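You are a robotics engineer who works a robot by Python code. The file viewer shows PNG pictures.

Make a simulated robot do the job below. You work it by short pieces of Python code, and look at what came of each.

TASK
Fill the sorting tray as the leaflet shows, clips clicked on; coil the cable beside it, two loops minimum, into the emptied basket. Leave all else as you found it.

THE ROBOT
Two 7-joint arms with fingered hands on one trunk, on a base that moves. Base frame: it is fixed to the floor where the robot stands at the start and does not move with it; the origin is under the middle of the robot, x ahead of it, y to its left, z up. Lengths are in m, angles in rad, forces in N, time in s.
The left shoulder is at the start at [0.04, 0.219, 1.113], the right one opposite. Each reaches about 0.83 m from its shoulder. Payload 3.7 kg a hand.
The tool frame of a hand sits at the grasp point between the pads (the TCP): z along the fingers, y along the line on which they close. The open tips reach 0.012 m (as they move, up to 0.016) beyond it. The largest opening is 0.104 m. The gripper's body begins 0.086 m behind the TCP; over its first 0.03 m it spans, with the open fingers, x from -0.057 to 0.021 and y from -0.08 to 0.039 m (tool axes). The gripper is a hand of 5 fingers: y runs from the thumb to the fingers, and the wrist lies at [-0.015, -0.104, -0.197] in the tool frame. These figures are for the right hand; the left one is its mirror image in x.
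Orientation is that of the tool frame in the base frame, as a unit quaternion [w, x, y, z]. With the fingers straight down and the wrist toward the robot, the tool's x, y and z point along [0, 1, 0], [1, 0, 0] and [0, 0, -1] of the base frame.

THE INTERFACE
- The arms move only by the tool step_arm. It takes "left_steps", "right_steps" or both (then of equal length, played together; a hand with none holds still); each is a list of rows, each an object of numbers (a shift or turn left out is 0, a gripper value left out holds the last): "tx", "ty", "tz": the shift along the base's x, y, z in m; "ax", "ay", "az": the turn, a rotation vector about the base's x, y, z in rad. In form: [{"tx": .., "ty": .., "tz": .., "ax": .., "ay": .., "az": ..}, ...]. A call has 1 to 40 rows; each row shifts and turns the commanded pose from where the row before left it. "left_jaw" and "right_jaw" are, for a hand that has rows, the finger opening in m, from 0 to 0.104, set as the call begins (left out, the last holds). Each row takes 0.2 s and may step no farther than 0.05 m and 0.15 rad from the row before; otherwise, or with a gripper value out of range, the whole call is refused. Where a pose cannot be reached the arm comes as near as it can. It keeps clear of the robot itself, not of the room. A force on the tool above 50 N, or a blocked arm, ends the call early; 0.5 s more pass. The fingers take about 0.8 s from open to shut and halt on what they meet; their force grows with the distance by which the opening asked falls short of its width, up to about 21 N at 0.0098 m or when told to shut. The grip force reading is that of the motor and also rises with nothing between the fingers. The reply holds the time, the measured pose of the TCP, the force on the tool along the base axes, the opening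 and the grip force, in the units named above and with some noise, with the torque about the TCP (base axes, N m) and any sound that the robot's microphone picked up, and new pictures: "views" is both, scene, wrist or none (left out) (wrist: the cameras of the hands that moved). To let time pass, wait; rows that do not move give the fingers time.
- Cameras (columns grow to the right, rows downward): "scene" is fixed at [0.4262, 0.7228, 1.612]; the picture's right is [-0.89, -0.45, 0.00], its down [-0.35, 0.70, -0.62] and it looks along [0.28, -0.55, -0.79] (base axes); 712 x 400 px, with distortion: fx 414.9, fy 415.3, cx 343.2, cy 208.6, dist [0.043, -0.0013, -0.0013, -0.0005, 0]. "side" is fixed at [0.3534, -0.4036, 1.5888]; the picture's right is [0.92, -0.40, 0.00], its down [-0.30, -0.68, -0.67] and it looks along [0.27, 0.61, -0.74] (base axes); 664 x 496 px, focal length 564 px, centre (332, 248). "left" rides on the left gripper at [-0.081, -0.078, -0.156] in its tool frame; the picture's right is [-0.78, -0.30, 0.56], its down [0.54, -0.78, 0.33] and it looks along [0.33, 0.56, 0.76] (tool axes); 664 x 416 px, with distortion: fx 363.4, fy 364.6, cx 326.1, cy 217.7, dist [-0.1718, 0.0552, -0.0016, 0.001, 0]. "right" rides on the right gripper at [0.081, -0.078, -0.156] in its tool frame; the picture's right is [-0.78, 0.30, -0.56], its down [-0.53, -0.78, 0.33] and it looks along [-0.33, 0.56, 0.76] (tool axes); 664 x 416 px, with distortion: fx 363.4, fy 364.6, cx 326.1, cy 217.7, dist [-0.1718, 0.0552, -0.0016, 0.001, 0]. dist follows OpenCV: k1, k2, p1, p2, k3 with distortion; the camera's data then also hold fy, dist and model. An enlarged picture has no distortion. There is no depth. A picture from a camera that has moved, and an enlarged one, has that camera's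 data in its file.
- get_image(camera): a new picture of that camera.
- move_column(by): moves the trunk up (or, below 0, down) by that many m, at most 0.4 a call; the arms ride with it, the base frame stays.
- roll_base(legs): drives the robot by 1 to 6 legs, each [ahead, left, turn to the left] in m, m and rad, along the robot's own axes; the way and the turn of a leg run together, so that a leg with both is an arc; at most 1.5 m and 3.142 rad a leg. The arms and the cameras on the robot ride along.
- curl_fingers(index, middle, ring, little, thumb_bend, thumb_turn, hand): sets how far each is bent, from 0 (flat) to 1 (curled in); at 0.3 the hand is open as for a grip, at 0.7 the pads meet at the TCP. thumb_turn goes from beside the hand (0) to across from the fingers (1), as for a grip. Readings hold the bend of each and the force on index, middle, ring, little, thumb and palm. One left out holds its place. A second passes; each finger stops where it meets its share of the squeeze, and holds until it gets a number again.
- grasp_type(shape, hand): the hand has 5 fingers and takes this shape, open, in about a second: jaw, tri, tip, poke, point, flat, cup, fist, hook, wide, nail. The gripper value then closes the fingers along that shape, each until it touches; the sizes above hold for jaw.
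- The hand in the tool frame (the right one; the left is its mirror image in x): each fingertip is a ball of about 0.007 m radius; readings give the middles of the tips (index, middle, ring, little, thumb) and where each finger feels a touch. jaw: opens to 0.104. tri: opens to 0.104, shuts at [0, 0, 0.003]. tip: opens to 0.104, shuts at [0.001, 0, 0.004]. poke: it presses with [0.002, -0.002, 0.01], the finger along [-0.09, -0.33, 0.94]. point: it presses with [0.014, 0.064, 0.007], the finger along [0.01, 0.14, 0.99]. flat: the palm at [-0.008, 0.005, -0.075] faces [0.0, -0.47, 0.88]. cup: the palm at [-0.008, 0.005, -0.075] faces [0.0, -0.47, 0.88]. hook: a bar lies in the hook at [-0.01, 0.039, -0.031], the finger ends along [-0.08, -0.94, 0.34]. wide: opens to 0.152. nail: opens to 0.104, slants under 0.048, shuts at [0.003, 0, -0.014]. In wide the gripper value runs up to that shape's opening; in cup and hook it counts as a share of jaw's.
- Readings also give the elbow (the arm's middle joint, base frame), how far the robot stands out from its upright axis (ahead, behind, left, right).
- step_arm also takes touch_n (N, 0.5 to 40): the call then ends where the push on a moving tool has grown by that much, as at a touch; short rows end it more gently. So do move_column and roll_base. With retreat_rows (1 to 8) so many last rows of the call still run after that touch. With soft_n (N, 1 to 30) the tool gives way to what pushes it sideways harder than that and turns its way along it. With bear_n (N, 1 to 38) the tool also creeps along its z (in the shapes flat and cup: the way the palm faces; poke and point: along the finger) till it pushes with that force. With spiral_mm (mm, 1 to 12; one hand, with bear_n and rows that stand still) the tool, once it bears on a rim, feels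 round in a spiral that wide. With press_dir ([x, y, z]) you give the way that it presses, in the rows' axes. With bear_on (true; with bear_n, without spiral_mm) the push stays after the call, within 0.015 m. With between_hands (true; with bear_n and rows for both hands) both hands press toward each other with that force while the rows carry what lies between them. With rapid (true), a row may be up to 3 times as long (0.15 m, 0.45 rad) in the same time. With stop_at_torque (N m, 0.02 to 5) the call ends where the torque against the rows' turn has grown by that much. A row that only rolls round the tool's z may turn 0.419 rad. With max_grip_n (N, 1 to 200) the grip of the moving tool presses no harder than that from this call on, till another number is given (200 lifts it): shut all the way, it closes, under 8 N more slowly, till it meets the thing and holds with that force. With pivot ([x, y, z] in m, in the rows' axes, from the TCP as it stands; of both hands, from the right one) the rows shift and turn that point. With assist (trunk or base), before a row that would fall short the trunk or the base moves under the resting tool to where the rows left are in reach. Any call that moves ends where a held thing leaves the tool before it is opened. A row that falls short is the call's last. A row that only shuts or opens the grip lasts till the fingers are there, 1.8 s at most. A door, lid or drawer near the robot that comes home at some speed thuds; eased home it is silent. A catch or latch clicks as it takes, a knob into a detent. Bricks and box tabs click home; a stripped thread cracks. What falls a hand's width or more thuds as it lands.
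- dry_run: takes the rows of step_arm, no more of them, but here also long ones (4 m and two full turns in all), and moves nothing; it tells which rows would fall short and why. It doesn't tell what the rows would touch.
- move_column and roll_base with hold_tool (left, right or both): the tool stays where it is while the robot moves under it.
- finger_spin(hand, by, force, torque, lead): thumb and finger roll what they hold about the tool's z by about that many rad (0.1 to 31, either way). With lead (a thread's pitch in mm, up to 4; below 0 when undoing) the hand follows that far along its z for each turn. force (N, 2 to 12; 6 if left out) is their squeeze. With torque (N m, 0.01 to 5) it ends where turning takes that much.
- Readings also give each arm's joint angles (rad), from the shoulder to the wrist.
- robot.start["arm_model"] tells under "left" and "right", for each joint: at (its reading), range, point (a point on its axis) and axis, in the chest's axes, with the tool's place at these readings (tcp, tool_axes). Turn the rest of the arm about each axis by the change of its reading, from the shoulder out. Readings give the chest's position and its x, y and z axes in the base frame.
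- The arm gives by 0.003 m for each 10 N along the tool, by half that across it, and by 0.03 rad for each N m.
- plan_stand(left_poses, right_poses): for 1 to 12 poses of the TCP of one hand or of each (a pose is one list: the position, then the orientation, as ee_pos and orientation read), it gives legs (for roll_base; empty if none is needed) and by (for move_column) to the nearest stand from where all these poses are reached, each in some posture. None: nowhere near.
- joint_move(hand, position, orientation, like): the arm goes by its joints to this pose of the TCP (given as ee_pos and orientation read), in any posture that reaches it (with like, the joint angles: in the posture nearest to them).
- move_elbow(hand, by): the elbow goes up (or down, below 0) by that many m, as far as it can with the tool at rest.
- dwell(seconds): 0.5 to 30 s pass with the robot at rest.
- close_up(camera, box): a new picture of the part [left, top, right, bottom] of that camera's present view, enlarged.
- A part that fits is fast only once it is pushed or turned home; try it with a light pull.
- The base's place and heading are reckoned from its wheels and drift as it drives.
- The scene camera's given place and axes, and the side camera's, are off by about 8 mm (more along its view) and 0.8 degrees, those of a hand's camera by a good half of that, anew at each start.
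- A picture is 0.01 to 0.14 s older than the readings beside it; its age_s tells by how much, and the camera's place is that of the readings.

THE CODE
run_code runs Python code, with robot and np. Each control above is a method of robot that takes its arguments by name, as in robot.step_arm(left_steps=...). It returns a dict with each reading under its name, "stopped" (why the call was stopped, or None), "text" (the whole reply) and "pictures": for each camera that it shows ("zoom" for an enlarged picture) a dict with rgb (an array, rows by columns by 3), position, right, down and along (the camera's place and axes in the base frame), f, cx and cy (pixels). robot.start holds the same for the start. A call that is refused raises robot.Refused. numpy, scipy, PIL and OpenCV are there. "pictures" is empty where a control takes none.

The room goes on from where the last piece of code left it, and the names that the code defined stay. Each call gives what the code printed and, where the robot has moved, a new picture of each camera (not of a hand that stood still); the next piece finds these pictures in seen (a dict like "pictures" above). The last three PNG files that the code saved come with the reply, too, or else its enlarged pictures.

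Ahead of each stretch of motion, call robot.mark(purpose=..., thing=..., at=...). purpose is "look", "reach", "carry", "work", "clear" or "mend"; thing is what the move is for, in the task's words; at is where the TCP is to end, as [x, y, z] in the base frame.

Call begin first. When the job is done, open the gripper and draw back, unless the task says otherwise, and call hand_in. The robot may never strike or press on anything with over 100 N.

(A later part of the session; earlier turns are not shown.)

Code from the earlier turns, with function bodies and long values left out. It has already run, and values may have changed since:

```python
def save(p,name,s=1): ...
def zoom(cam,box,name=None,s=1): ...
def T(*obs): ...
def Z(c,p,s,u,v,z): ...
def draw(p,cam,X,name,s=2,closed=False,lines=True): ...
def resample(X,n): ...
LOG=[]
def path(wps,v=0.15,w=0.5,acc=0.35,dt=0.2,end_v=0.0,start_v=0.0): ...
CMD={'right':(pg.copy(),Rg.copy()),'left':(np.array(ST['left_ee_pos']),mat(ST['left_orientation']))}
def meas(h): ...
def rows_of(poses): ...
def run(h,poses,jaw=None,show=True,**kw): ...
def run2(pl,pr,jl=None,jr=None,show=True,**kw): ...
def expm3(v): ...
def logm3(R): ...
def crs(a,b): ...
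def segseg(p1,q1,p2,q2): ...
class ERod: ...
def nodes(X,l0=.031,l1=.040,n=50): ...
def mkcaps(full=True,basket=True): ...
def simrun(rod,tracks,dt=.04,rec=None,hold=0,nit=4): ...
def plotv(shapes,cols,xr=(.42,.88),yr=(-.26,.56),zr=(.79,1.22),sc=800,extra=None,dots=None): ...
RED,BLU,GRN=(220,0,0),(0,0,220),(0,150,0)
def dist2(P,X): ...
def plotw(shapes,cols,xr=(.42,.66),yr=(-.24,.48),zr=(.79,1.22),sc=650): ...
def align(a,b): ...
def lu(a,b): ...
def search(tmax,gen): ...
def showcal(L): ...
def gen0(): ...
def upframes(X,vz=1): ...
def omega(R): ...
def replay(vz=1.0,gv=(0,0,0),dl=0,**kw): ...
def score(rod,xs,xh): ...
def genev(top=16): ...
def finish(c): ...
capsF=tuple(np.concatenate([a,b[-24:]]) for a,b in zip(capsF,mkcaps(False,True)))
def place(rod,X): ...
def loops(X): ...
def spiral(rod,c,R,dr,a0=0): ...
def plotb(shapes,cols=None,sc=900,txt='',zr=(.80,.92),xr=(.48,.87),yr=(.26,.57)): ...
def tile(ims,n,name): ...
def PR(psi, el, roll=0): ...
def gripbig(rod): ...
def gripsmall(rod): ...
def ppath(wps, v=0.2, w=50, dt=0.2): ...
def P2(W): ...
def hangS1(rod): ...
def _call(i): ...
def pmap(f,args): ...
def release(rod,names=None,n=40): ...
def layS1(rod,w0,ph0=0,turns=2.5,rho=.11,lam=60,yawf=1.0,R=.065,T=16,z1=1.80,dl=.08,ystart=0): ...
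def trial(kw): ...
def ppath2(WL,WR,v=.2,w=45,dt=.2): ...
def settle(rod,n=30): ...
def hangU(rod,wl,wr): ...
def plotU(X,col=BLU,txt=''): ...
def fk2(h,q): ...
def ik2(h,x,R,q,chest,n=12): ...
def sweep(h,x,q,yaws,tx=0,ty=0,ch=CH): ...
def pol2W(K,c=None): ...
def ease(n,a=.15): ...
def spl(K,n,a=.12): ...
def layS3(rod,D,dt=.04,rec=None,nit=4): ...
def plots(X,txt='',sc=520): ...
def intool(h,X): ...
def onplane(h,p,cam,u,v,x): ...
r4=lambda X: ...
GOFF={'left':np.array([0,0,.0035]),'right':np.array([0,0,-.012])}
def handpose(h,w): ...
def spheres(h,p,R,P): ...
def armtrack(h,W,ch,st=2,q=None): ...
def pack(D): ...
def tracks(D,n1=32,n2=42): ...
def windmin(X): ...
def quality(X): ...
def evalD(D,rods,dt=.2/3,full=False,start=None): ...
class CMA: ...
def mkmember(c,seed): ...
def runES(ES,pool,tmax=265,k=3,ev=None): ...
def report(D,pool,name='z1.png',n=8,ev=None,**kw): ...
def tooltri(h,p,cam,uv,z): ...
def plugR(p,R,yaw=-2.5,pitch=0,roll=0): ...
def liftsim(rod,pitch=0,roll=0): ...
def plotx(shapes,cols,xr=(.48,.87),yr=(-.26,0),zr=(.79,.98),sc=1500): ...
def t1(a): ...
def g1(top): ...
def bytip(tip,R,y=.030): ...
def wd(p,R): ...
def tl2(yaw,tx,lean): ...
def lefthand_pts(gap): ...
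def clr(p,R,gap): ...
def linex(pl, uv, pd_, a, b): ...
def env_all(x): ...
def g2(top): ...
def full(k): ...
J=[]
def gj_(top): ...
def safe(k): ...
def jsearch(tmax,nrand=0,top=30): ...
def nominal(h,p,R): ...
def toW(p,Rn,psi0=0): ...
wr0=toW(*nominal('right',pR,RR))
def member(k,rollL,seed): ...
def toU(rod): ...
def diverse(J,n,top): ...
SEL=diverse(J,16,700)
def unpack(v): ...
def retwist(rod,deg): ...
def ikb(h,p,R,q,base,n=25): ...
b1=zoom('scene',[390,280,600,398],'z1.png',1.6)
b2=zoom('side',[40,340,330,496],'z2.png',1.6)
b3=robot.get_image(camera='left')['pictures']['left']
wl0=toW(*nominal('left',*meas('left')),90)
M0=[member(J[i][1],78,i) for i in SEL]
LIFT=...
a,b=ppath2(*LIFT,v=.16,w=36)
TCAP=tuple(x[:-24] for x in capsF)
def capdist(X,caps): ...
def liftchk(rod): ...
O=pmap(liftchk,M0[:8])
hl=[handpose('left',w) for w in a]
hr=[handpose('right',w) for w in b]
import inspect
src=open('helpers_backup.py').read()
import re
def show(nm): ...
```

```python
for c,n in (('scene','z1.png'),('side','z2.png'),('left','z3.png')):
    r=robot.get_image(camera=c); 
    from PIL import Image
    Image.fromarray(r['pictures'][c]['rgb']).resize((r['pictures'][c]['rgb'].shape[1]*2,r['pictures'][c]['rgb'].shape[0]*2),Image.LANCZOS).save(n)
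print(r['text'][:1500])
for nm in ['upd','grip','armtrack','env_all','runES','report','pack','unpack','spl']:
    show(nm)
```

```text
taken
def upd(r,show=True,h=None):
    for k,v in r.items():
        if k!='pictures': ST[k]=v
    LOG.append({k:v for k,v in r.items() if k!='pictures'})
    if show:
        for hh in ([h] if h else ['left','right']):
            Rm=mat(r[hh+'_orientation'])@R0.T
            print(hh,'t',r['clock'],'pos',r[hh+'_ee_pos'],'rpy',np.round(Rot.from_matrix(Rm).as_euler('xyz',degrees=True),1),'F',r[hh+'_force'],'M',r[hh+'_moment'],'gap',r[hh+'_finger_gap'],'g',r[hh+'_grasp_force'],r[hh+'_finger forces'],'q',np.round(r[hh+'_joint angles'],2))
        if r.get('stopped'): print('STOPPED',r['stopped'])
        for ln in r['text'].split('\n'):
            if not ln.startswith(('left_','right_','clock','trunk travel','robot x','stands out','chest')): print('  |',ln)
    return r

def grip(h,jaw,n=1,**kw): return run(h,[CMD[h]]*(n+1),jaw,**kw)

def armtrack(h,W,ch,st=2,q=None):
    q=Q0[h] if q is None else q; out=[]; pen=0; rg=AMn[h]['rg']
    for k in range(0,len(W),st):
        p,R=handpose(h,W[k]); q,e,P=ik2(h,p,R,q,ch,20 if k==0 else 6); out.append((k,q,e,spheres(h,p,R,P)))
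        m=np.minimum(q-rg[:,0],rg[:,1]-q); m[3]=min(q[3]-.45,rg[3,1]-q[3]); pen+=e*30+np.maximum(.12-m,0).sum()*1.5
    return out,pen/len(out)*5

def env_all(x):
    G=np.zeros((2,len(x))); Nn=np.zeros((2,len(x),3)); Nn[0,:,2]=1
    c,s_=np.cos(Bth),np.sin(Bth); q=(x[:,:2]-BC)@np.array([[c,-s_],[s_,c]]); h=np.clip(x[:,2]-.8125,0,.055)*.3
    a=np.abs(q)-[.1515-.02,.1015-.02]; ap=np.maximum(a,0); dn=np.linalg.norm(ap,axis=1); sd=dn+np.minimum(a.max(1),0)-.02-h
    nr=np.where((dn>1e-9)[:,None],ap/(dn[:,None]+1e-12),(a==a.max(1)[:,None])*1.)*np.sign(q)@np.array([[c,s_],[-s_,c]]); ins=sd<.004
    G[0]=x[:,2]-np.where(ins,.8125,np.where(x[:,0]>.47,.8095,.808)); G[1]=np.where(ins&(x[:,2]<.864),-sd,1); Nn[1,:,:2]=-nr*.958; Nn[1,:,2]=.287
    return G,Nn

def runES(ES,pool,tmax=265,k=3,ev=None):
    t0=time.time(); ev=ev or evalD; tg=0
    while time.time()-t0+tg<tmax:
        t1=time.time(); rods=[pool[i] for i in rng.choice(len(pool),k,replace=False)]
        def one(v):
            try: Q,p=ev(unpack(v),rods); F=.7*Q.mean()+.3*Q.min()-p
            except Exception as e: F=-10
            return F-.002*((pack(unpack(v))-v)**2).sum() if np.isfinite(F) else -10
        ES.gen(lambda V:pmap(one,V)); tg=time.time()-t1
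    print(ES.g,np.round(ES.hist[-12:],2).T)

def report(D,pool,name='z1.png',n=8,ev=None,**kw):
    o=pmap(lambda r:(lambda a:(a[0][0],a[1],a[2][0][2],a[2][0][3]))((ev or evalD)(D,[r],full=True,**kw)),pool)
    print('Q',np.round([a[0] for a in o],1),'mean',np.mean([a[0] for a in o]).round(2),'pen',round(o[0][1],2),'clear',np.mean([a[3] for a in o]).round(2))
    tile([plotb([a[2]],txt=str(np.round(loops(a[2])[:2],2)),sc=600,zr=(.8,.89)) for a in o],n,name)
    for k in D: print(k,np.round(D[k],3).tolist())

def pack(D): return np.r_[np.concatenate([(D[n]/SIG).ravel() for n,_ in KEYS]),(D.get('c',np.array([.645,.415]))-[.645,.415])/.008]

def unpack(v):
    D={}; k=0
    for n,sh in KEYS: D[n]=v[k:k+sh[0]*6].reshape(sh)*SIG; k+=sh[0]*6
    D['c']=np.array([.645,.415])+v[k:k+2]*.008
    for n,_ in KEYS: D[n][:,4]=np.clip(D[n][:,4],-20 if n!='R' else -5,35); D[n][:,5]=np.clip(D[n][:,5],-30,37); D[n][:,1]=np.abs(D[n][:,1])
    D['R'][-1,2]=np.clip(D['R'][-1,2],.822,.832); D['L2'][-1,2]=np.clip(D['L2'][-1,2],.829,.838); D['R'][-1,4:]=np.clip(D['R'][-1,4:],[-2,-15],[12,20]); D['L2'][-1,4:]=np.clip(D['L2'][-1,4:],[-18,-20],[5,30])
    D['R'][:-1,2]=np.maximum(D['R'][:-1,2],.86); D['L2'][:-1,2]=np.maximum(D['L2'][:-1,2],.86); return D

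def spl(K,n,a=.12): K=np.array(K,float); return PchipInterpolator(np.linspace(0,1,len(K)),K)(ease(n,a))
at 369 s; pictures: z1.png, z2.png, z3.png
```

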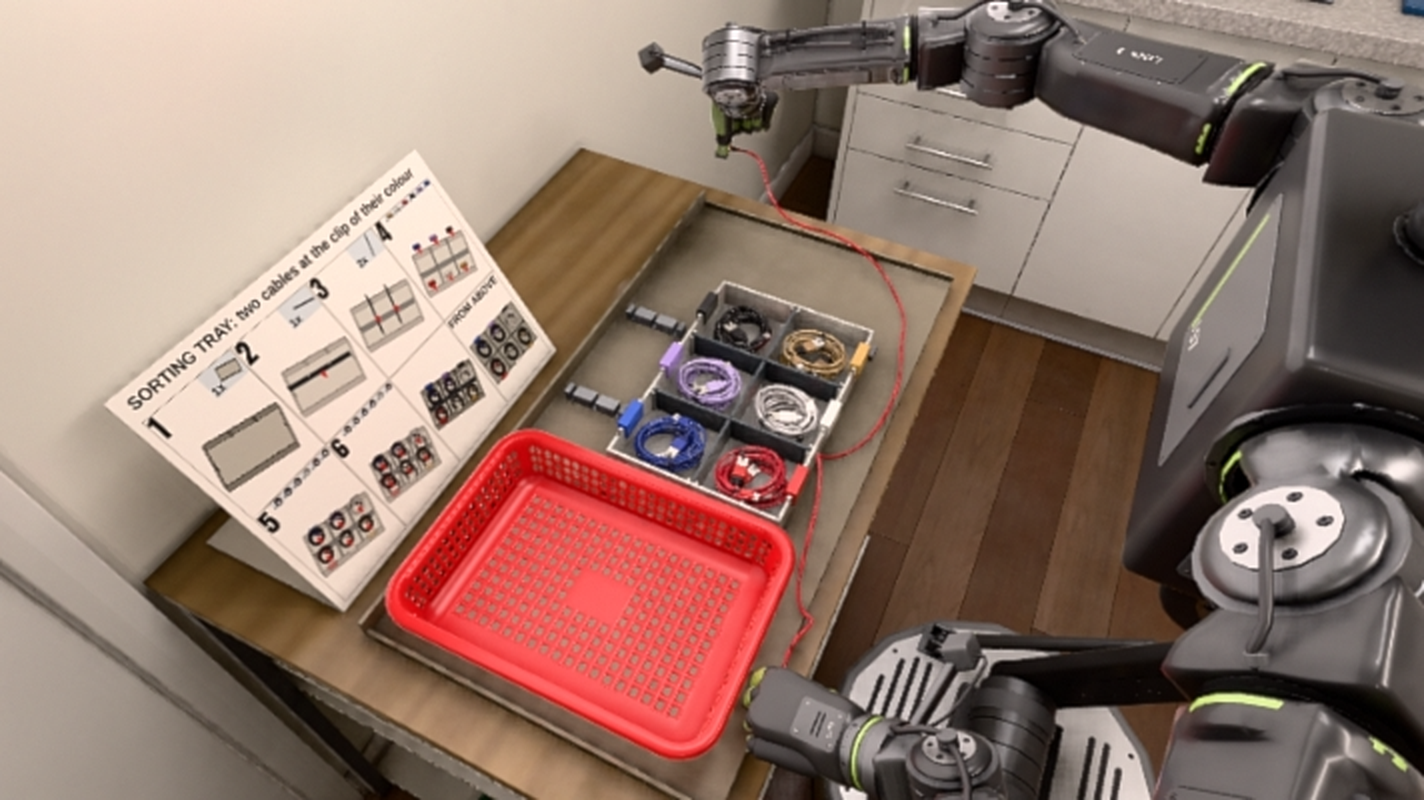

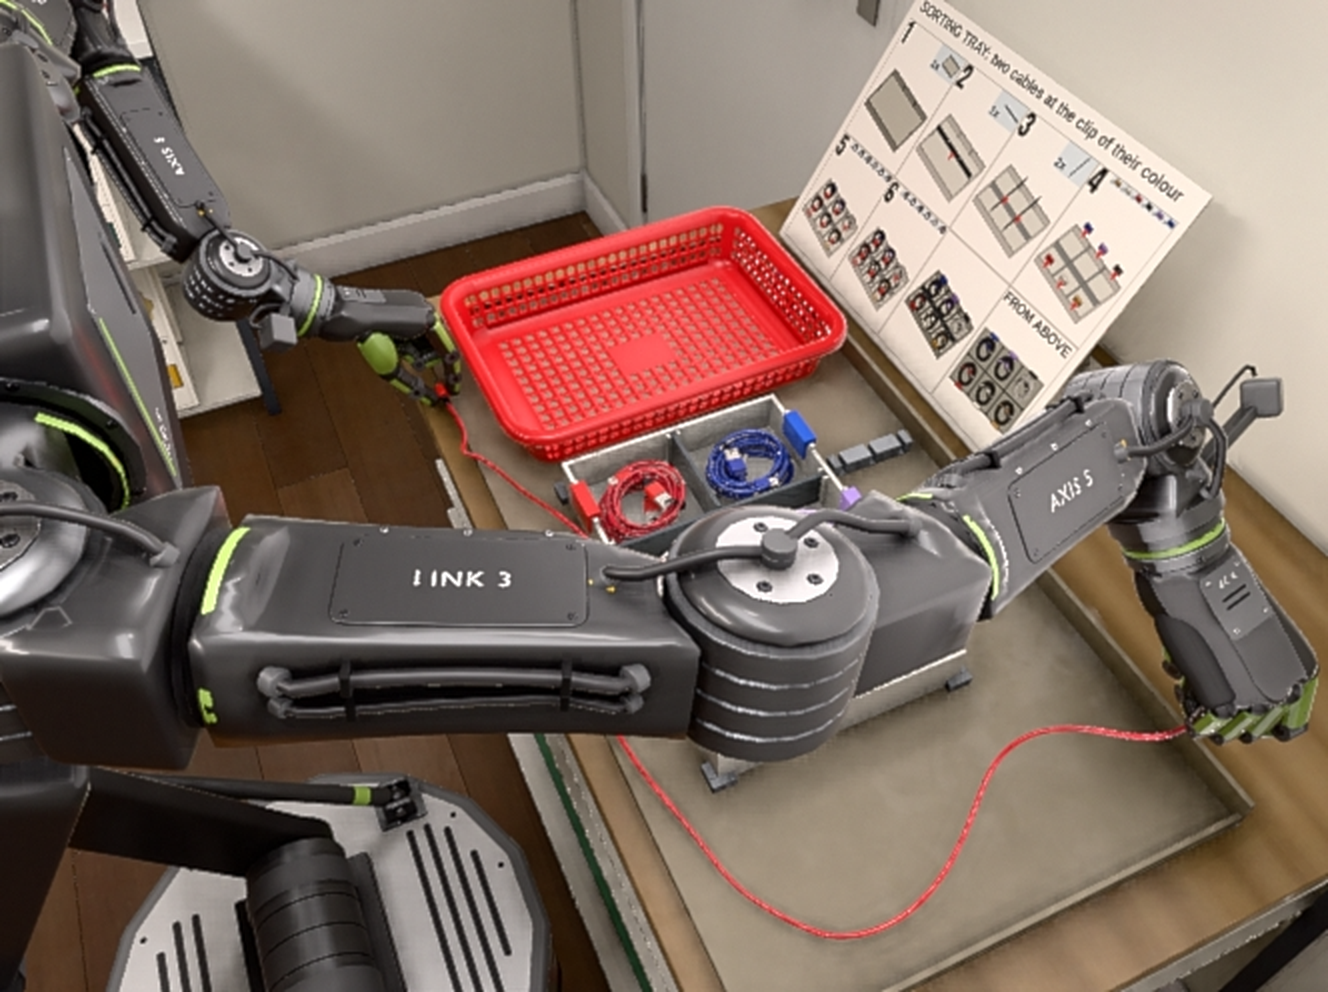

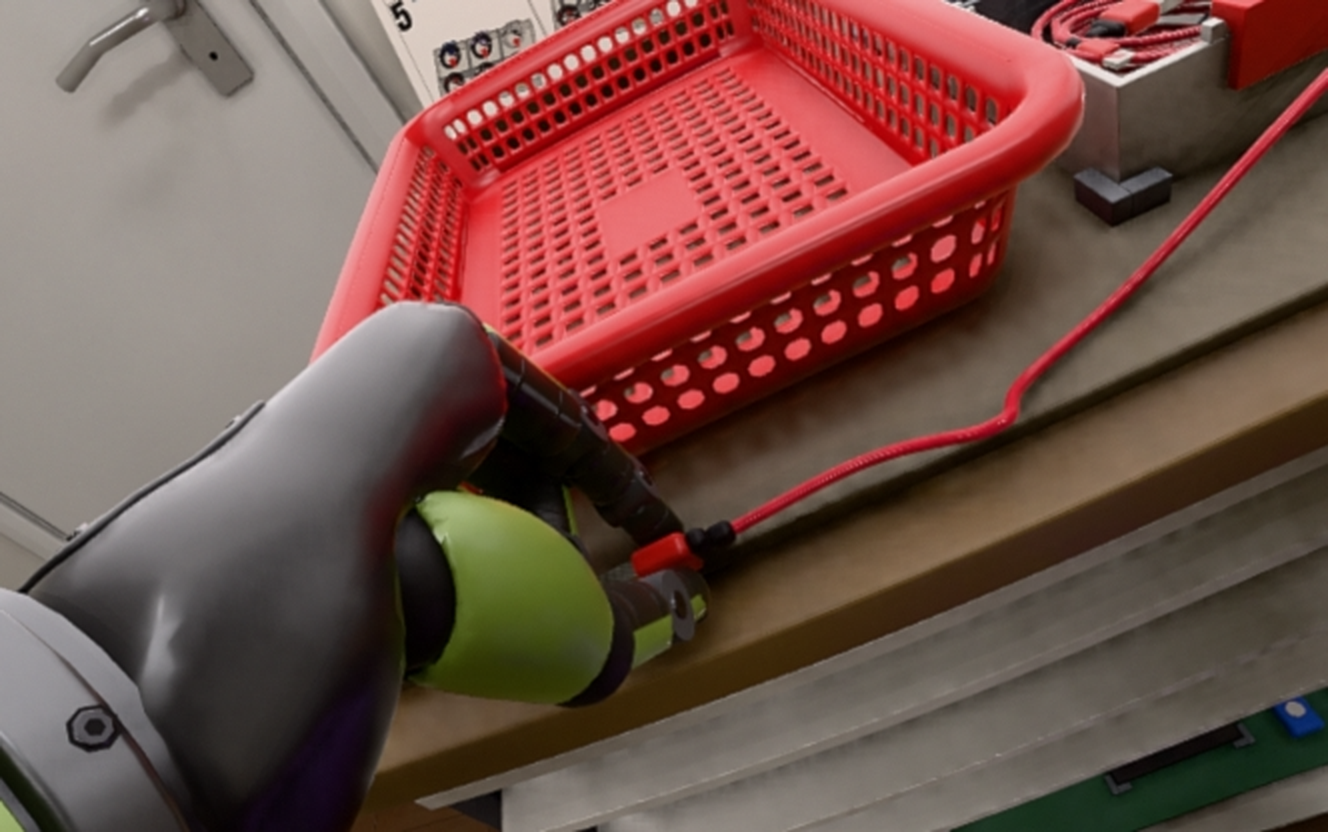

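```python
for L in LOG[-5:]:
    print(L['clock'],L.get('left_finger_gap'),L.get('left_grasp_force'),L.get('left_finger forces'),L.get('left_force'),'|',L.get('right_finger_gap'),L.get('right_finger forces'))
print(LOG[-1]['text'])
a,b=ppath2(*LIFT,v=.16,w=36); print(np.round(a[:8],4)); print(np.round(b[:8],4))
print([np.round(p,4) for p,R in hl[:8]], CMD['left'][0], hr[0][0], CMD['right'][0])
```

```text
361.7 0.0188 0.0 [0.1, 1.9, 0.0, 0.0, 0.0, 0.1] [-0.4, 0.5, 0.0] | 0.0028 [4.2, 0.1, 0.0, 0.1, 4.4, 0.0]
362.6 0.0188 0.2 [0.1, 0.0, 0.0, 0.0, 0.0, 0.0] [0.3, -0.2, 0.5] | 0.0031 [4.8, 0.0, 0.0, 0.0, 4.7, 0.0]
363.9 0.0095 5.4 [4.5, 0.0, 0.1, 0.0, 4.7, 0.0] [-0.4, 1.1, 2.4] | 0.0031 [4.9, 0.0, 0.0, 0.0, 4.8, 0.0]
366.0 0.0181 0.0 [2.1, 0.0, 0.1, 0.0, 0.1, 0.0] [1.0, 0.2, 1.5] | 0.0029 [3.5, 0.1, 0.1, 0.1, 3.4, 0.0]
369.2 0.007 3.4 [2.8, 0.1, 0.0, 0.1, 2.9, 0.0] [-0.2, -0.6, 0.6] | 0.0026 [5.4, 0.1, 0.0, 0.0, 5.4, 0.0]
clock: 369.2
left_ee_pos: [0.4703, 0.4363, 0.8175]
left_orientation: [0.175, 0.685, 0.707, 0.006]
left_force: [-0.2, -0.6, 0.6]
left_mean force: [0.82, 0.23, 1.17]
left_moment: [-0.01, 0.0, 0.01]
left_finger_gap: 0.007
left_grasp_force: 3.4
left_shape: tip
left_bend: [0.64, 0.97, 0.99, 1.0, 0.71, 1.0]
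left_finger forces: [2.8, 0.1, 0.0, 0.1, 2.9, 0.0]
left_fingertips: [[-0.0001, 0.0146, 0.004], [0.0076, -0.0041, -0.0532], [0.0246, -0.0072, -0.0611], [0.0366, -0.0064, -0.0668], [-0.0005, -0.0051, 0.0016]]
left_touch: [[-0.0004, 0.0091, 0.0038], -, -, -, [-0.0005, 0.0015, 0.0017]]
left_joint angles: [0.689, 1.445, -1.843, 2.323, -0.691, -0.857, 2.215]
left_elbow: [0.24, 0.6994, 1.1607]
right_ee_pos: [0.8297, -0.2064, 0.9409]
right_orientation: [0.032, 0.995, 0.085, 0.037]
right_force: [0.0, 0.5, -0.2]
right_mean force: [0.12, -0.05, -0.04]
right_moment: [-0.01, 0.0, 0.02]
right_finger_gap: 0.0026
right_grasp_force: 5.2
right_shape: nail
right_bend: [0.75, 0.99, 1.0, 1.0, 0.5, 1.0]
right_finger forces: [5.4, 0.1, 0.0, 0.0, 5.4, 0.0]
right_fingertips: [[0.0037, 0.0064, -0.013], [-0.0076, -0.0032, -0.0566], [-0.0245, -0.005, -0.0638], [-0.0367, -0.0059, -0.0688], [0.0021, -0.0127, -0.0145]]
right_touch: [[-0.0004, 0.0011, -0.0083], -, -, -, [-0.0014, -0.0086, -0.0072]]
right_joint angles: [1.468, 0.438, -1.674, 0.759, 0.892, -1.487, 1.84]
right_elbow: [0.5004, -0.1648, 1.1769]
left joints allow a turn about the tool's z of: [0.698, -1.92]
trunk travel left (down, up): [-0.45, 0.021]
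robot x, y, heading: [0.1694, 0.1676, -0.0]
stands out: [0.688, 0.307, 0.6, 0.421]
chest position: [0.1689, 0.1706, 1.2105]
chest axes: [[1.0, -0.002, -0.0021], [0.002, 1.0, -0.0007], [0.0021, 0.0007, 1.0]]
[[  0.4758   0.4355   0.8165  90.0021 -13.8448 -14.8168]
 [  0.4753   0.4355   0.8207  90.0021 -14.7026 -14.7994]
 [  0.4737   0.4353   0.8329  90.0019 -17.2787 -14.5563]
 [  0.4714   0.4348   0.8526  90.0013 -21.1412 -13.6507]
 [  0.47     0.4339   0.8773  89.9892 -24.128  -11.7859]
 [  0.47     0.4321   0.9018  88.4955 -25.4497  -6.5937]
 [  0.47     0.4295   0.9239  85.3559 -26.3889   1.3368]
 [  0.47     0.4267   0.9456  81.8356 -26.9069   8.8739]]
[[ 0.8285 -0.2026  0.9477  9.903   3.9114 -4.0231]
 [ 0.827  -0.2025  0.9484  9.9035  4.0284 -3.9664]
 [ 0.8222 -0.2021  0.9504  9.9112  4.395  -3.7881]
 [ 0.8131 -0.2013  0.9543  9.941   5.0596 -3.4629]
 [ 0.7984 -0.1998  0.9607 10.0089  6.1104 -2.9456]
 [ 0.777  -0.1979  0.9696 10.319   7.5862 -2.2305]
 [ 0.752  -0.1954  0.9801 10.8976  9.2625 -1.4156]
 [ 0.7258 -0.1923  0.992  11.585  10.9774 -0.5487]]
[array([0.4703, 0.4363, 0.8175]), array([0.4698, 0.4363, 0.8216]), array([0.4682, 0.4361, 0.8339]), array([0.4659, 0.4357, 0.8536]), array([0.4646, 0.4349, 0.8783]), array([0.4648, 0.4335, 0.9033]), array([0.4652, 0.4316, 0.926 ]), array([0.4658, 0.4293, 0.9483])] [0.4701 0.4379 0.8163] [ 0.8297 -0.2066  0.9404] [ 0.8297 -0.2066  0.9404]
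at 369 s; pictures: none, as the robot has not moved
```

```python
w1=np.array(LIFT[0][1],float); p1,R1=handpose('left',w1)
robot.mark(purpose='carry',thing='loose cable (big plug end)',at=[float(x) for x in p1])
ps_=path([CMD['left'],(p1,R1)],v=.1)
print(len(ps_),[np.round(p,4) for p,R in ps_])
r=run('left',ps_)
print(r['left_touch'],r['left_fingertips'])
zoom('left',[250,200,450,330],'z1.png') 
```

```text
6 [array([0.4701, 0.4379, 0.8163]), array([0.4695, 0.4376, 0.822 ]), array([0.4681, 0.4369, 0.8375]), array([0.4665, 0.436 , 0.8549]), array([0.4651, 0.4353, 0.8703]), array([0.4646, 0.435 , 0.8761])]
left t 370.7 pos [0.4648, 0.436, 0.8768] rpy [-24.6 -11.3   4.7] F [-0.1, 0.4, 0.1] M [-0.03, 0.0, -0.01] gap 0.0069 g 3.8 [2.7, 0.0, 0.0, 0.0, 2.8, 0.1] q [ 0.75  1.67 -1.76  2.43 -0.65 -0.56  2.35]
  | left joints allow a turn about the tool's z of: [0.349, -0.349]
   err mm [0.2 1.  0.7] deg [-0.1  -0.34 -0.25]
[[0.0001, 0.0091, 0.0042], None, None, None, [-0.0005, 0.0007, 0.0022]] [[-0.0001, 0.0146, 0.004], [0.0086, -0.0036, -0.0536], [0.0243, -0.0058, -0.0612], [0.0366, -0.0064, -0.0668], [-0.0005, -0.0051, 0.0016]]
at 371 s; pictures: scene, left, side, z1.png
```

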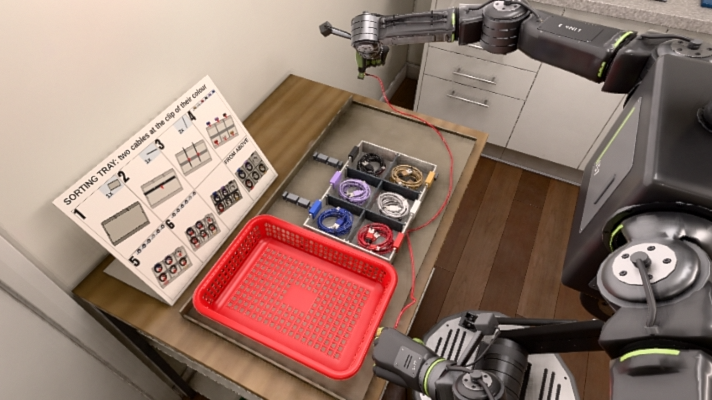

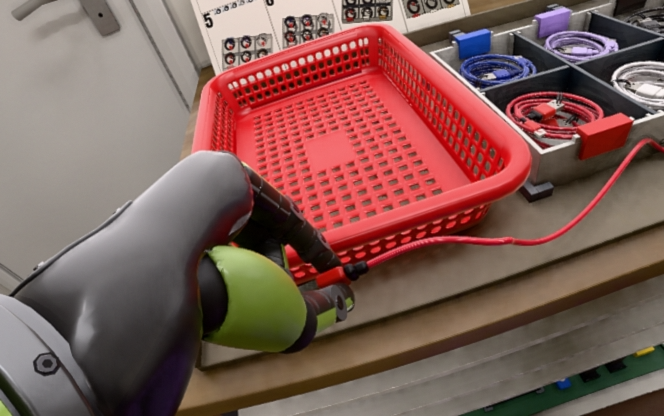

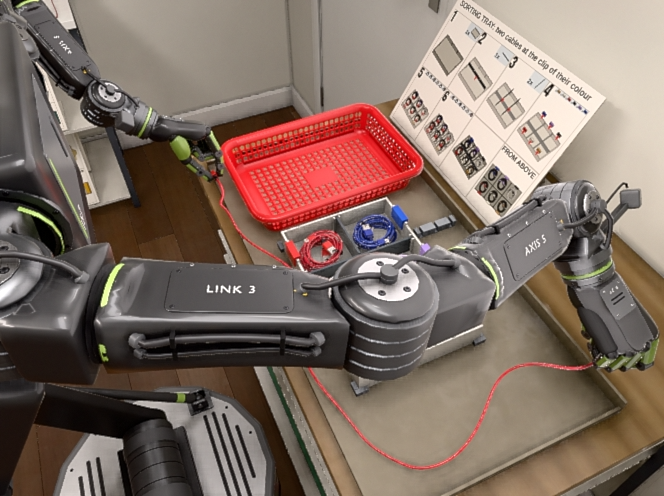

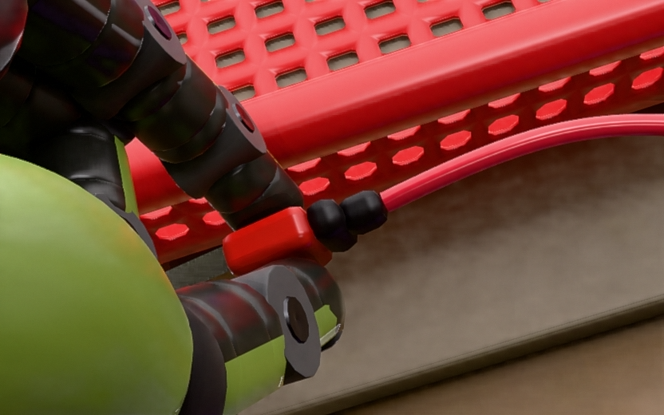

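```python
LIFT2=([np.array(w,float) for w in LIFT[0][1:]],[np.array(LIFT[1][0],float)]+[np.array(w,float) for w in LIFT[1][2:]])
a,b=ppath2(*LIFT2,v=.16,w=36); hl=[handpose('left',w) for w in a]; hr=[handpose('right',w) for w in b]
print(len(a))
d=robot.dry_run(left_steps=rows_of([CMD['left']]+hl[1:]),right_steps=rows_of([CMD['right']]+hr[1:])); print(d['text'])
def chk(rod):
    rod=rod.clone(); simrun(rod,{'L':P2(np.linspace(LIFT[0][0],LIFT[0][1],6))},hold=10)
    o=simrun(rod,{'L':P2(a),'R':P2(b)},rec=1)
    A,B,rad=capsF; m=[]
    for X in o:
        Y=resample(X,200)[0]; D=B-A; t=np.clip(((Y[:,None]-A[None])*D).sum(2)/(D*D).sum(1),0,1); dd=np.linalg.norm(Y[:,None]-A[None]-t[...,None]*D[None],axis=2)-rad
        m.append(dd.min())
    return np.round(np.array(m)*1000).astype(int), o[-1][:,2].min()
for m,z in pmap(chk,M0[:8]): print(m.tolist(),round(z,3))
```

```text
29
every row is in reach
left fingertips at the last pose, as now bent (base frame): [[0.597, 0.415, 1.408], [0.586, 0.413, 1.469], [0.594, 0.425, 1.48], [0.599, 0.432, 1.489], [0.582, 0.426, 1.414]]
right fingertips at the last pose, as now bent (base frame): [[0.61, 0.214, 1.249], [0.589, 0.188, 1.282], [0.577, 0.175, 1.279], [0.568, 0.165, 1.278], [0.593, 0.223, 1.255]]
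[1, 1, 2, 2, 4, 17, 38, 38, 31, 31, 31, 32, 41, 60, 72, 92, 87, 78, 79, 83, 84, 82, 77, 73, 70, 69, 69, 68, 68] 0.927
[18, 20, 23, 27, 33, 40, 43, 48, 54, 56, 56, 57, 61, 75, 89, 96, 97, 96, 93, 93, 91, 89, 87, 80, 75, 72, 72, 72, 72] 0.93
[1, 2, 2, 2, 10, 28, 31, 34, 36, 31, 32, 37, 57, 74, 94, 95, 91, 90, 93, 95, 94, 92, 87, 85, 81, 79, 77, 77, 77] 0.936
[13, 13, 14, 16, 20, 37, 40, 36, 36, 35, 35, 44, 57, 67, 84, 90, 94, 95, 96, 97, 98, 100, 102, 97, 92, 89, 89, 89, 89] 0.947
[13, 15, 19, 22, 27, 31, 39, 40, 42, 44, 46, 52, 66, 89, 101, 111, 106, 101, 100, 100, 98, 96, 89, 83, 77, 72, 71, 72, 72] 0.928
[16, 17, 20, 23, 24, 27, 35, 33, 26, 25, 25, 33, 49, 53, 76, 93, 88, 88, 93, 95, 94, 90, 86, 84, 80, 77, 76, 76, 76] 0.935
[5, 5, 7, 8, 12, 19, 41, 41, 33, 31, 31, 31, 40, 64, 77, 94, 85, 77, 78, 81, 82, 81, 76, 71, 68, 67, 67, 67, 67] 0.925
[1, 2, 2, 3, 8, 36, 39, 38, 35, 35, 37, 46, 80, 100, 114, 112, 117, 125, 128, 123, 118, 118, 118, 112, 103, 97, 96, 96, 96] 0.95
at 371 s; pictures: scene, side
```

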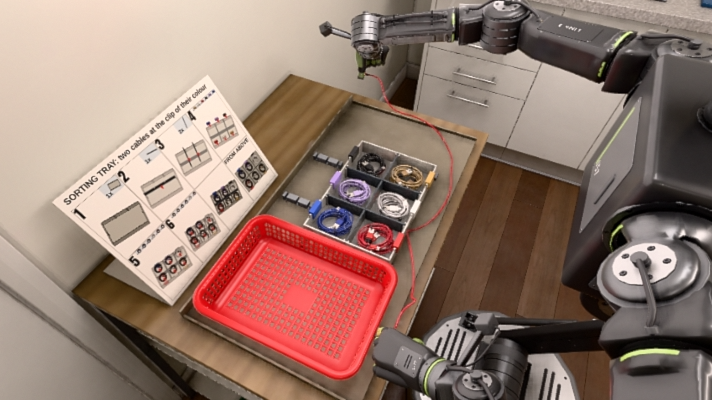

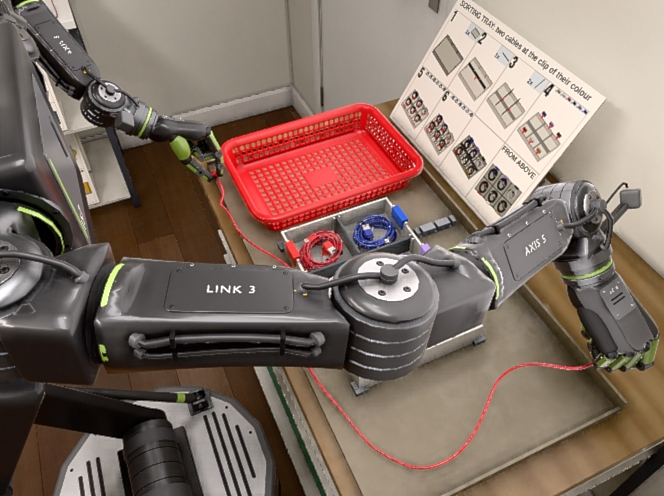

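```python
robot.mark(purpose='carry',thing='loose cable',at=[float(x) for x in hl[-1][0]])
r=run2([CMD['left']]+hl[1:],[CMD['right']]+hr[1:])
print(r['left_touch'],r['right_touch'])
```

```text
left t 378.7 pos [0.5855, 0.4221, 1.4139] rpy [ 16.2   9.8 -35.3] F [0.4, -0.6, -0.5] M [0.01, -0.02, 0.0] gap 0.0063 g 4.0 [2.5, 0.0, 0.0, 0.0, 2.5, 0.0] q [ 2.51  0.7  -1.56  1.32  1.88 -1.86 -0.03]
right t 378.7 pos [0.6029, 0.2216, 1.2382] rpy [ 31.6  15.5 -35.8] F [0.4, 0.1, -0.2] M [0.0, -0.03, 0.03] gap 0.0021 g 5.2 [4.5, 0.0, 0.1, 0.1, 4.6, 0.0] q [ 2.13  0.32 -1.48  1.82  1.55 -1.55  2.41]
  | left joints allow a turn about the tool's z of: [0.873, -2.094]
  | right joints allow a turn about the tool's z of: [1.571, -1.745]
left err mm [-0.7 -0.3  0.6]
right err mm [-0.8 -0.6  0.4]
[[-0.0005, 0.0083, 0.0036], None, None, None, [-0.0009, 0.0013, 0.0022]] [[-0.0001, 0.0005, -0.0086], None, None, None, [-0.0009, -0.0082, -0.0068]]
at 379 s; pictures: scene, right, left, side
```

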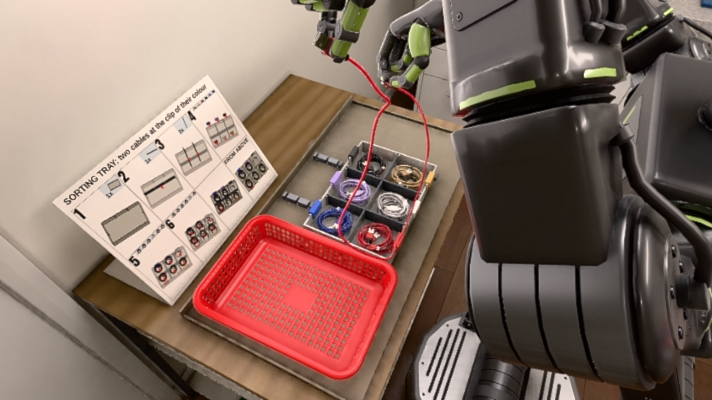

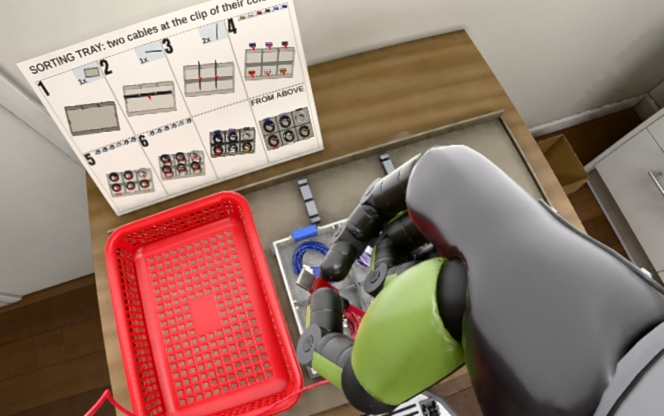

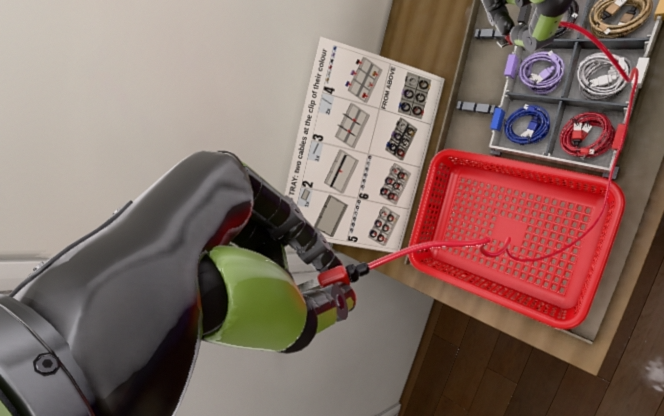

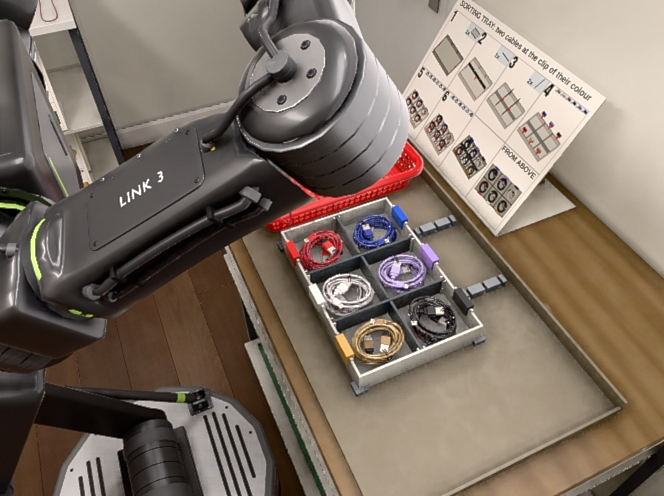

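```python
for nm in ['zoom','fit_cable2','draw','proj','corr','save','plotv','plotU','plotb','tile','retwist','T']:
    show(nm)
Us=zoom('scene',[270,0,490,290],'z1.png',2)
Ul=zoom('left',[310,0,664,310],'z2.png',2)
Ur=zoom('right',[250,220,430,400],'z3.png',1.5)
```

```text
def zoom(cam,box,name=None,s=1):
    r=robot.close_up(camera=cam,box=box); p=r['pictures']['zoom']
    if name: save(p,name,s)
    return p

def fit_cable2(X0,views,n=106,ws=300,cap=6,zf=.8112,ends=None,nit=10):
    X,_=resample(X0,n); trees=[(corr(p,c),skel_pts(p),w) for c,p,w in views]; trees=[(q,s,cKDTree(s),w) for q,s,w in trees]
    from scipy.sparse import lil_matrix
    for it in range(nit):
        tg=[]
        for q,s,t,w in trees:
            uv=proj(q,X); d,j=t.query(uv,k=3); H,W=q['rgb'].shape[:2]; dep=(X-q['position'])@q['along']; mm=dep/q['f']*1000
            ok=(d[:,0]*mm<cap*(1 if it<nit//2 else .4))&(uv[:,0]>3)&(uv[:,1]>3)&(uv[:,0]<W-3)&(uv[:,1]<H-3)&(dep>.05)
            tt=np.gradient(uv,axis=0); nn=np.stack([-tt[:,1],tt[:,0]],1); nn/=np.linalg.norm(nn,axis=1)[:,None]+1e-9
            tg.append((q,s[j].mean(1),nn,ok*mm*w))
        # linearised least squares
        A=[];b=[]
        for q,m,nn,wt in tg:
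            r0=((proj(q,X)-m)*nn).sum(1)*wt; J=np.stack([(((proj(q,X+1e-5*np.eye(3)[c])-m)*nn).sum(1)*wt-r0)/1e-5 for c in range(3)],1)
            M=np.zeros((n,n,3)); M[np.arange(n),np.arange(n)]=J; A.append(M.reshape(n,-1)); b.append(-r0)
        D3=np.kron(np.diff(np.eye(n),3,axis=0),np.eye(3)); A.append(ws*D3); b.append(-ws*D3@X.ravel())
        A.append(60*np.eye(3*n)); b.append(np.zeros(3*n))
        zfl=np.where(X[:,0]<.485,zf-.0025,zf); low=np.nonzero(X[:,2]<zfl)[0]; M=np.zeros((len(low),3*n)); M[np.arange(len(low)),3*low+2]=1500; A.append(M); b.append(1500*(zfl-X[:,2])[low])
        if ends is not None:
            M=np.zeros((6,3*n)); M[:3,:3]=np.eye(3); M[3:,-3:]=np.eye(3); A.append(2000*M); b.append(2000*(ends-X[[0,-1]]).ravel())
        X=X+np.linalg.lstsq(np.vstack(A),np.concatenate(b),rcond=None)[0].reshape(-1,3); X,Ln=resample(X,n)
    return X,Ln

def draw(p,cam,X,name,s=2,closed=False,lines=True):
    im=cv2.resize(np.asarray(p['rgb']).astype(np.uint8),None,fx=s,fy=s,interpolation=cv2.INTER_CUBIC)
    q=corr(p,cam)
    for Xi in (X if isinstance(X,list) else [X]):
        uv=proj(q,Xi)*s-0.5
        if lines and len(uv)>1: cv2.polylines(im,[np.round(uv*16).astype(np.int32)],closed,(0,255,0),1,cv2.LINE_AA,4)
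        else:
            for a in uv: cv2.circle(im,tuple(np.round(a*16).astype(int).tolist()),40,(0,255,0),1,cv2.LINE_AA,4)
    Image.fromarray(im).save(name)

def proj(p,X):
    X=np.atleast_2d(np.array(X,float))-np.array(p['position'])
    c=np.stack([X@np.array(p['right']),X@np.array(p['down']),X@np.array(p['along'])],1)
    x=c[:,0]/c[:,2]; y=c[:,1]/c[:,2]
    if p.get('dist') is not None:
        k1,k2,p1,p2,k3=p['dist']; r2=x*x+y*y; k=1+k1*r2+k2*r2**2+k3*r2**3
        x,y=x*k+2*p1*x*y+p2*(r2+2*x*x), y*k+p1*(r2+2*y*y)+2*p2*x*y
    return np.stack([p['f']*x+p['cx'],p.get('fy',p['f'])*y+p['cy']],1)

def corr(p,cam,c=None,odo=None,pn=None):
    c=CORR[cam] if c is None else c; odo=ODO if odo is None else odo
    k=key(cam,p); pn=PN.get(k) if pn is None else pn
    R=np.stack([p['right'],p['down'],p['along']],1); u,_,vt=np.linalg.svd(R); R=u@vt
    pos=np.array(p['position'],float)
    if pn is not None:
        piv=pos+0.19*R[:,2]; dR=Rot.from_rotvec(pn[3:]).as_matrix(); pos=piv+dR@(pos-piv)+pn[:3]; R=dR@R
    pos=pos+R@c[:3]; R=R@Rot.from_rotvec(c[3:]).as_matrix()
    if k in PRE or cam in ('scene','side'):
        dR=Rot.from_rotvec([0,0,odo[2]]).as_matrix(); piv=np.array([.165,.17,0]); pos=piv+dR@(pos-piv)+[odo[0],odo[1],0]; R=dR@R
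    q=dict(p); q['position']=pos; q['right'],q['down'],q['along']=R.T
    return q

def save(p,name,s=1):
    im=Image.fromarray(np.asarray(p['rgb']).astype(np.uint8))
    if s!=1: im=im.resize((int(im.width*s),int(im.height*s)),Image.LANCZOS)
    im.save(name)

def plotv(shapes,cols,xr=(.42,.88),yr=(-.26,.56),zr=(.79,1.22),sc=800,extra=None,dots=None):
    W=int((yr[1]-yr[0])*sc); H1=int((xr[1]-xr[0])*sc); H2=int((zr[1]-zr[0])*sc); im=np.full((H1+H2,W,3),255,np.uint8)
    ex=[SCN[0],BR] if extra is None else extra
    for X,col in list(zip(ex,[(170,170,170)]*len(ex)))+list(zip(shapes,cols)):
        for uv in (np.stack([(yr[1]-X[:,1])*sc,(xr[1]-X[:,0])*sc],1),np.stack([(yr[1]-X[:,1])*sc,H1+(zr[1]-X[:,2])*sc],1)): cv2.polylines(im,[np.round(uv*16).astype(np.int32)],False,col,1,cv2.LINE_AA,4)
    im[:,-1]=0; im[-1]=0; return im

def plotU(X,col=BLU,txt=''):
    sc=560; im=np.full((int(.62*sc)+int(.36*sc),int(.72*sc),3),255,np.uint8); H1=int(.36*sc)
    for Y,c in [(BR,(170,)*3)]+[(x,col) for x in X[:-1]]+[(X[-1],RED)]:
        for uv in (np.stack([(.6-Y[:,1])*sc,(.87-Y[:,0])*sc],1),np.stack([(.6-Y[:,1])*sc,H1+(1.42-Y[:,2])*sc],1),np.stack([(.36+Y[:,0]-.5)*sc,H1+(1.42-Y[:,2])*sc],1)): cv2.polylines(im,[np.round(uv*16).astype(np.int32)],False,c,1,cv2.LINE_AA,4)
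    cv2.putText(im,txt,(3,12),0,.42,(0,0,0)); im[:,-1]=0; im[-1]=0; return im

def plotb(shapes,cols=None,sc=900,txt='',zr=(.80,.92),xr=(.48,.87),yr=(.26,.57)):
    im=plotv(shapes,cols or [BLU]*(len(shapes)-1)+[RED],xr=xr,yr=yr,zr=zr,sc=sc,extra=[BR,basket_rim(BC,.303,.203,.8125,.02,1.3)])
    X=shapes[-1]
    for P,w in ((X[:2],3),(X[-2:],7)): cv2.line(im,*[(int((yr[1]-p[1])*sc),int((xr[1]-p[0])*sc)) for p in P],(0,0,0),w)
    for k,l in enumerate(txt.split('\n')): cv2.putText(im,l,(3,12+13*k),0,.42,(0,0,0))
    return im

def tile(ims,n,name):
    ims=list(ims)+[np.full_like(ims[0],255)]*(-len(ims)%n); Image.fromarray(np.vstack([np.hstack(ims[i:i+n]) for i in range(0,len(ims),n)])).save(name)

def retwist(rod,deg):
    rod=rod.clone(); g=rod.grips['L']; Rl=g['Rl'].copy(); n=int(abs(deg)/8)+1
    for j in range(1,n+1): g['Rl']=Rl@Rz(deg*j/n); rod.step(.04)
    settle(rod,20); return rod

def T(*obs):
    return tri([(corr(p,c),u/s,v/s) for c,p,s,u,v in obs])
at 379 s; pictures: z1.png, z2.png, z3.png
```

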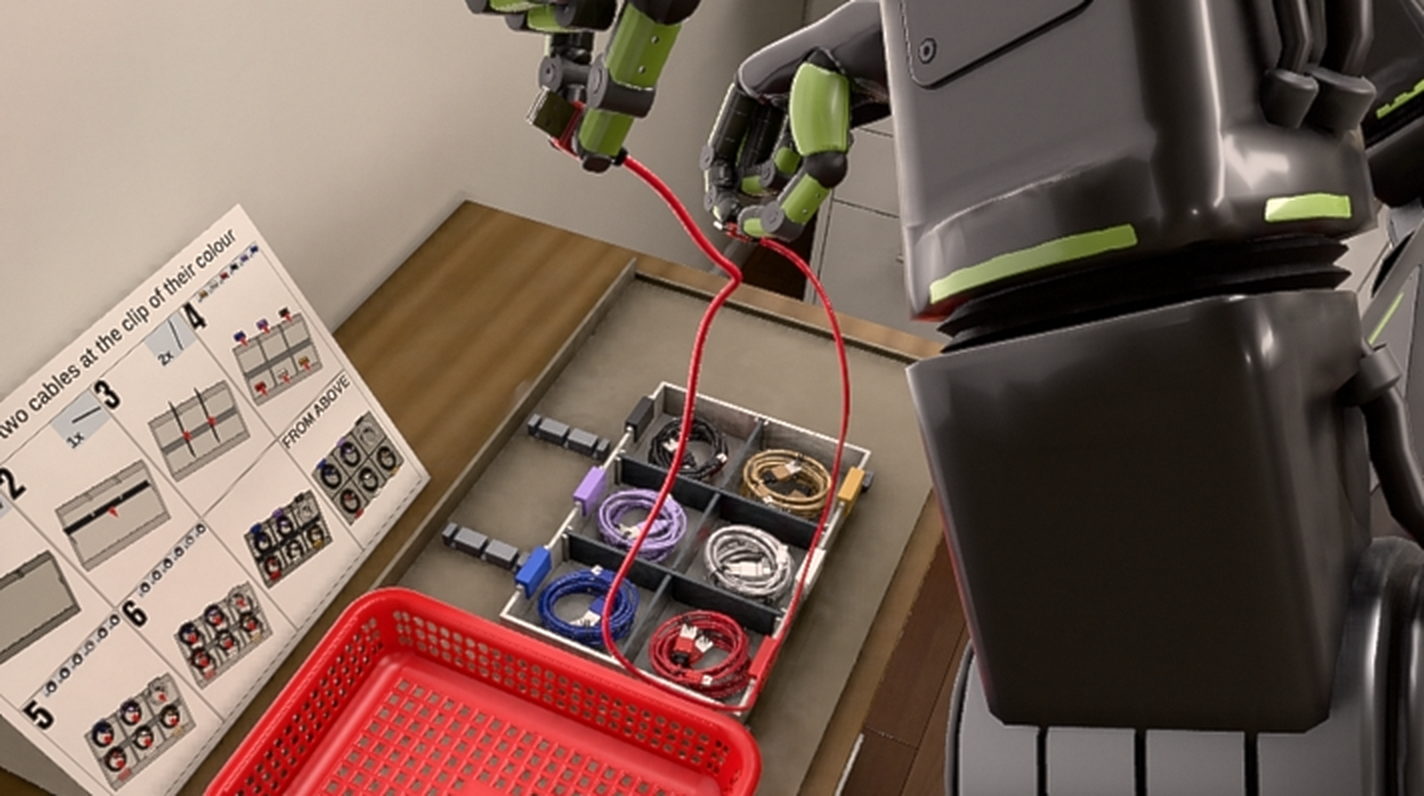

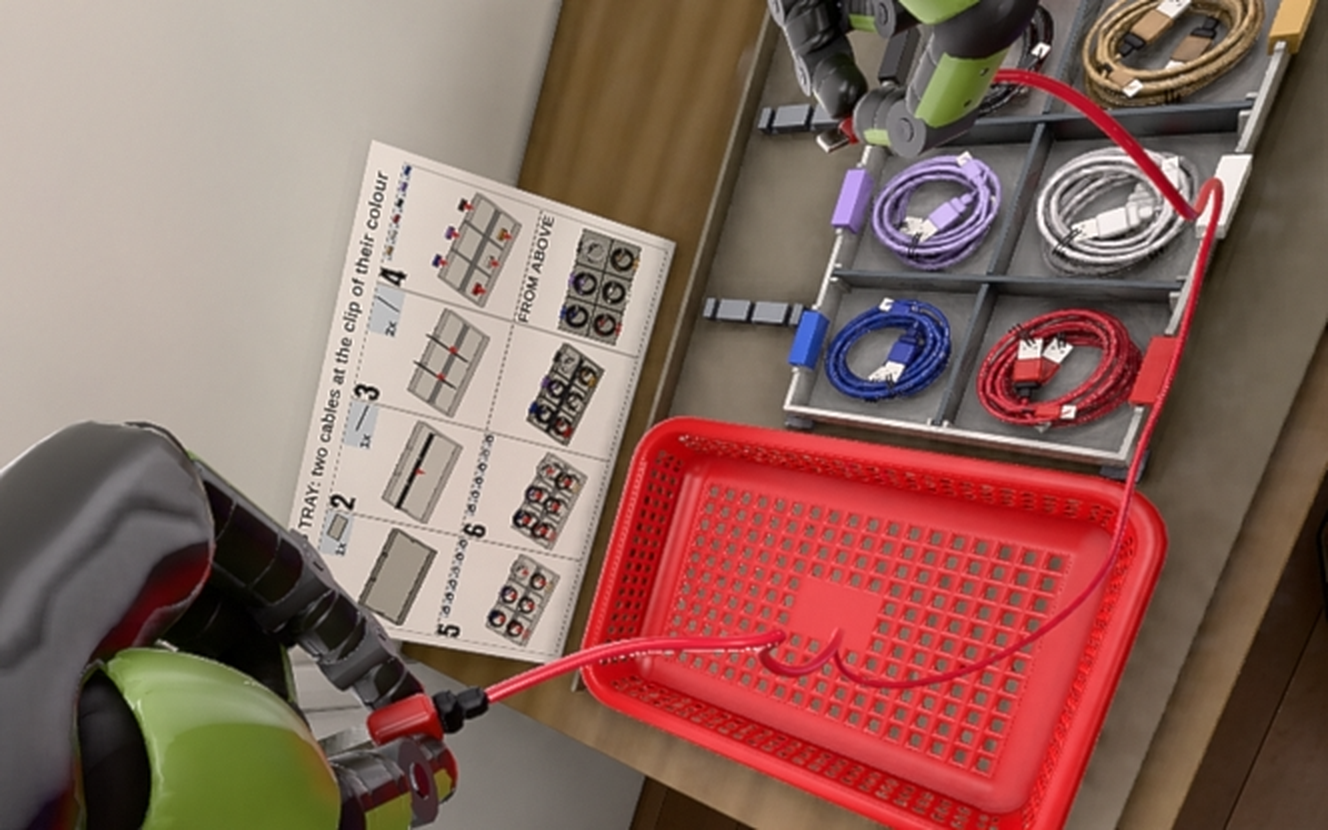

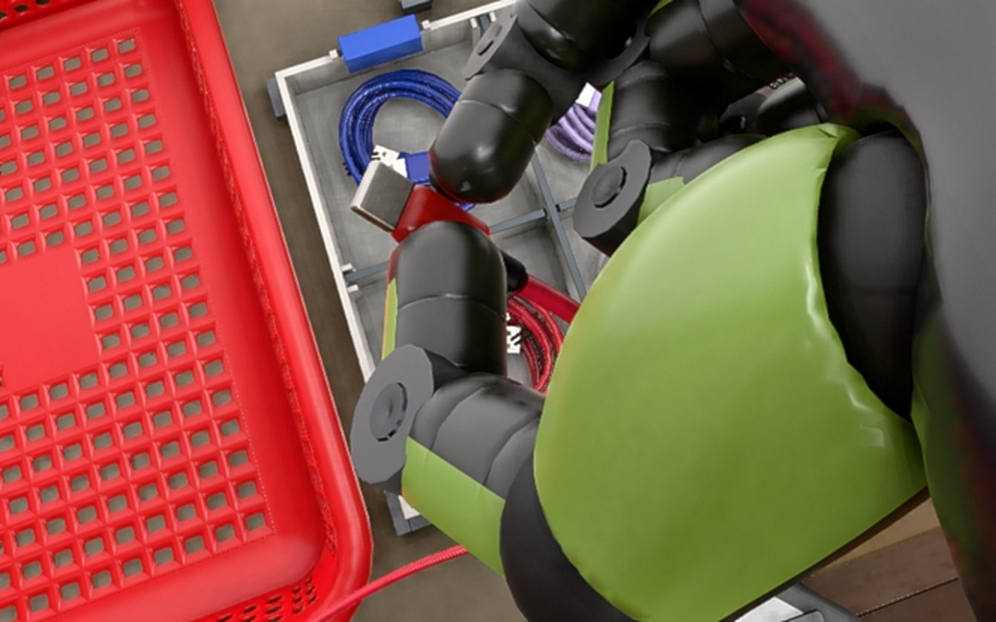

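```python
Us2=zoom('scene',[320,190,430,270],'z1.png',2)
def toU2(rod):
    rod=rod.clone(); simrun(rod,{'L':P2(np.linspace(LIFT[0][0],LIFT[0][1],6))},hold=10); simrun(rod,{'L':P2(a),'R':P2(b)}); settle(rod); rod.mu=rod.mub; rod.caps=tuple(a_[-24:] for a_ in capsF); return rod
aL2,bL2=a.copy(),b.copy()
PU=pmap(toU2,M0)
draw(Us,'scene',[r_.x for r_ in PU],'z2.png'); draw(Ul,'left',[r_.x for r_ in PU],'z3.png')
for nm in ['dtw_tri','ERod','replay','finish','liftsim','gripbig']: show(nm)
```

```text
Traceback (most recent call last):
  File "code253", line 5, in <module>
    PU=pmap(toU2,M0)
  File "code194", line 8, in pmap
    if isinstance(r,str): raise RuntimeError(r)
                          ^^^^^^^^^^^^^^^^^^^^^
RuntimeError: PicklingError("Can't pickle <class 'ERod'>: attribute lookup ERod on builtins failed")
at 379 s; pictures: z1.png
```

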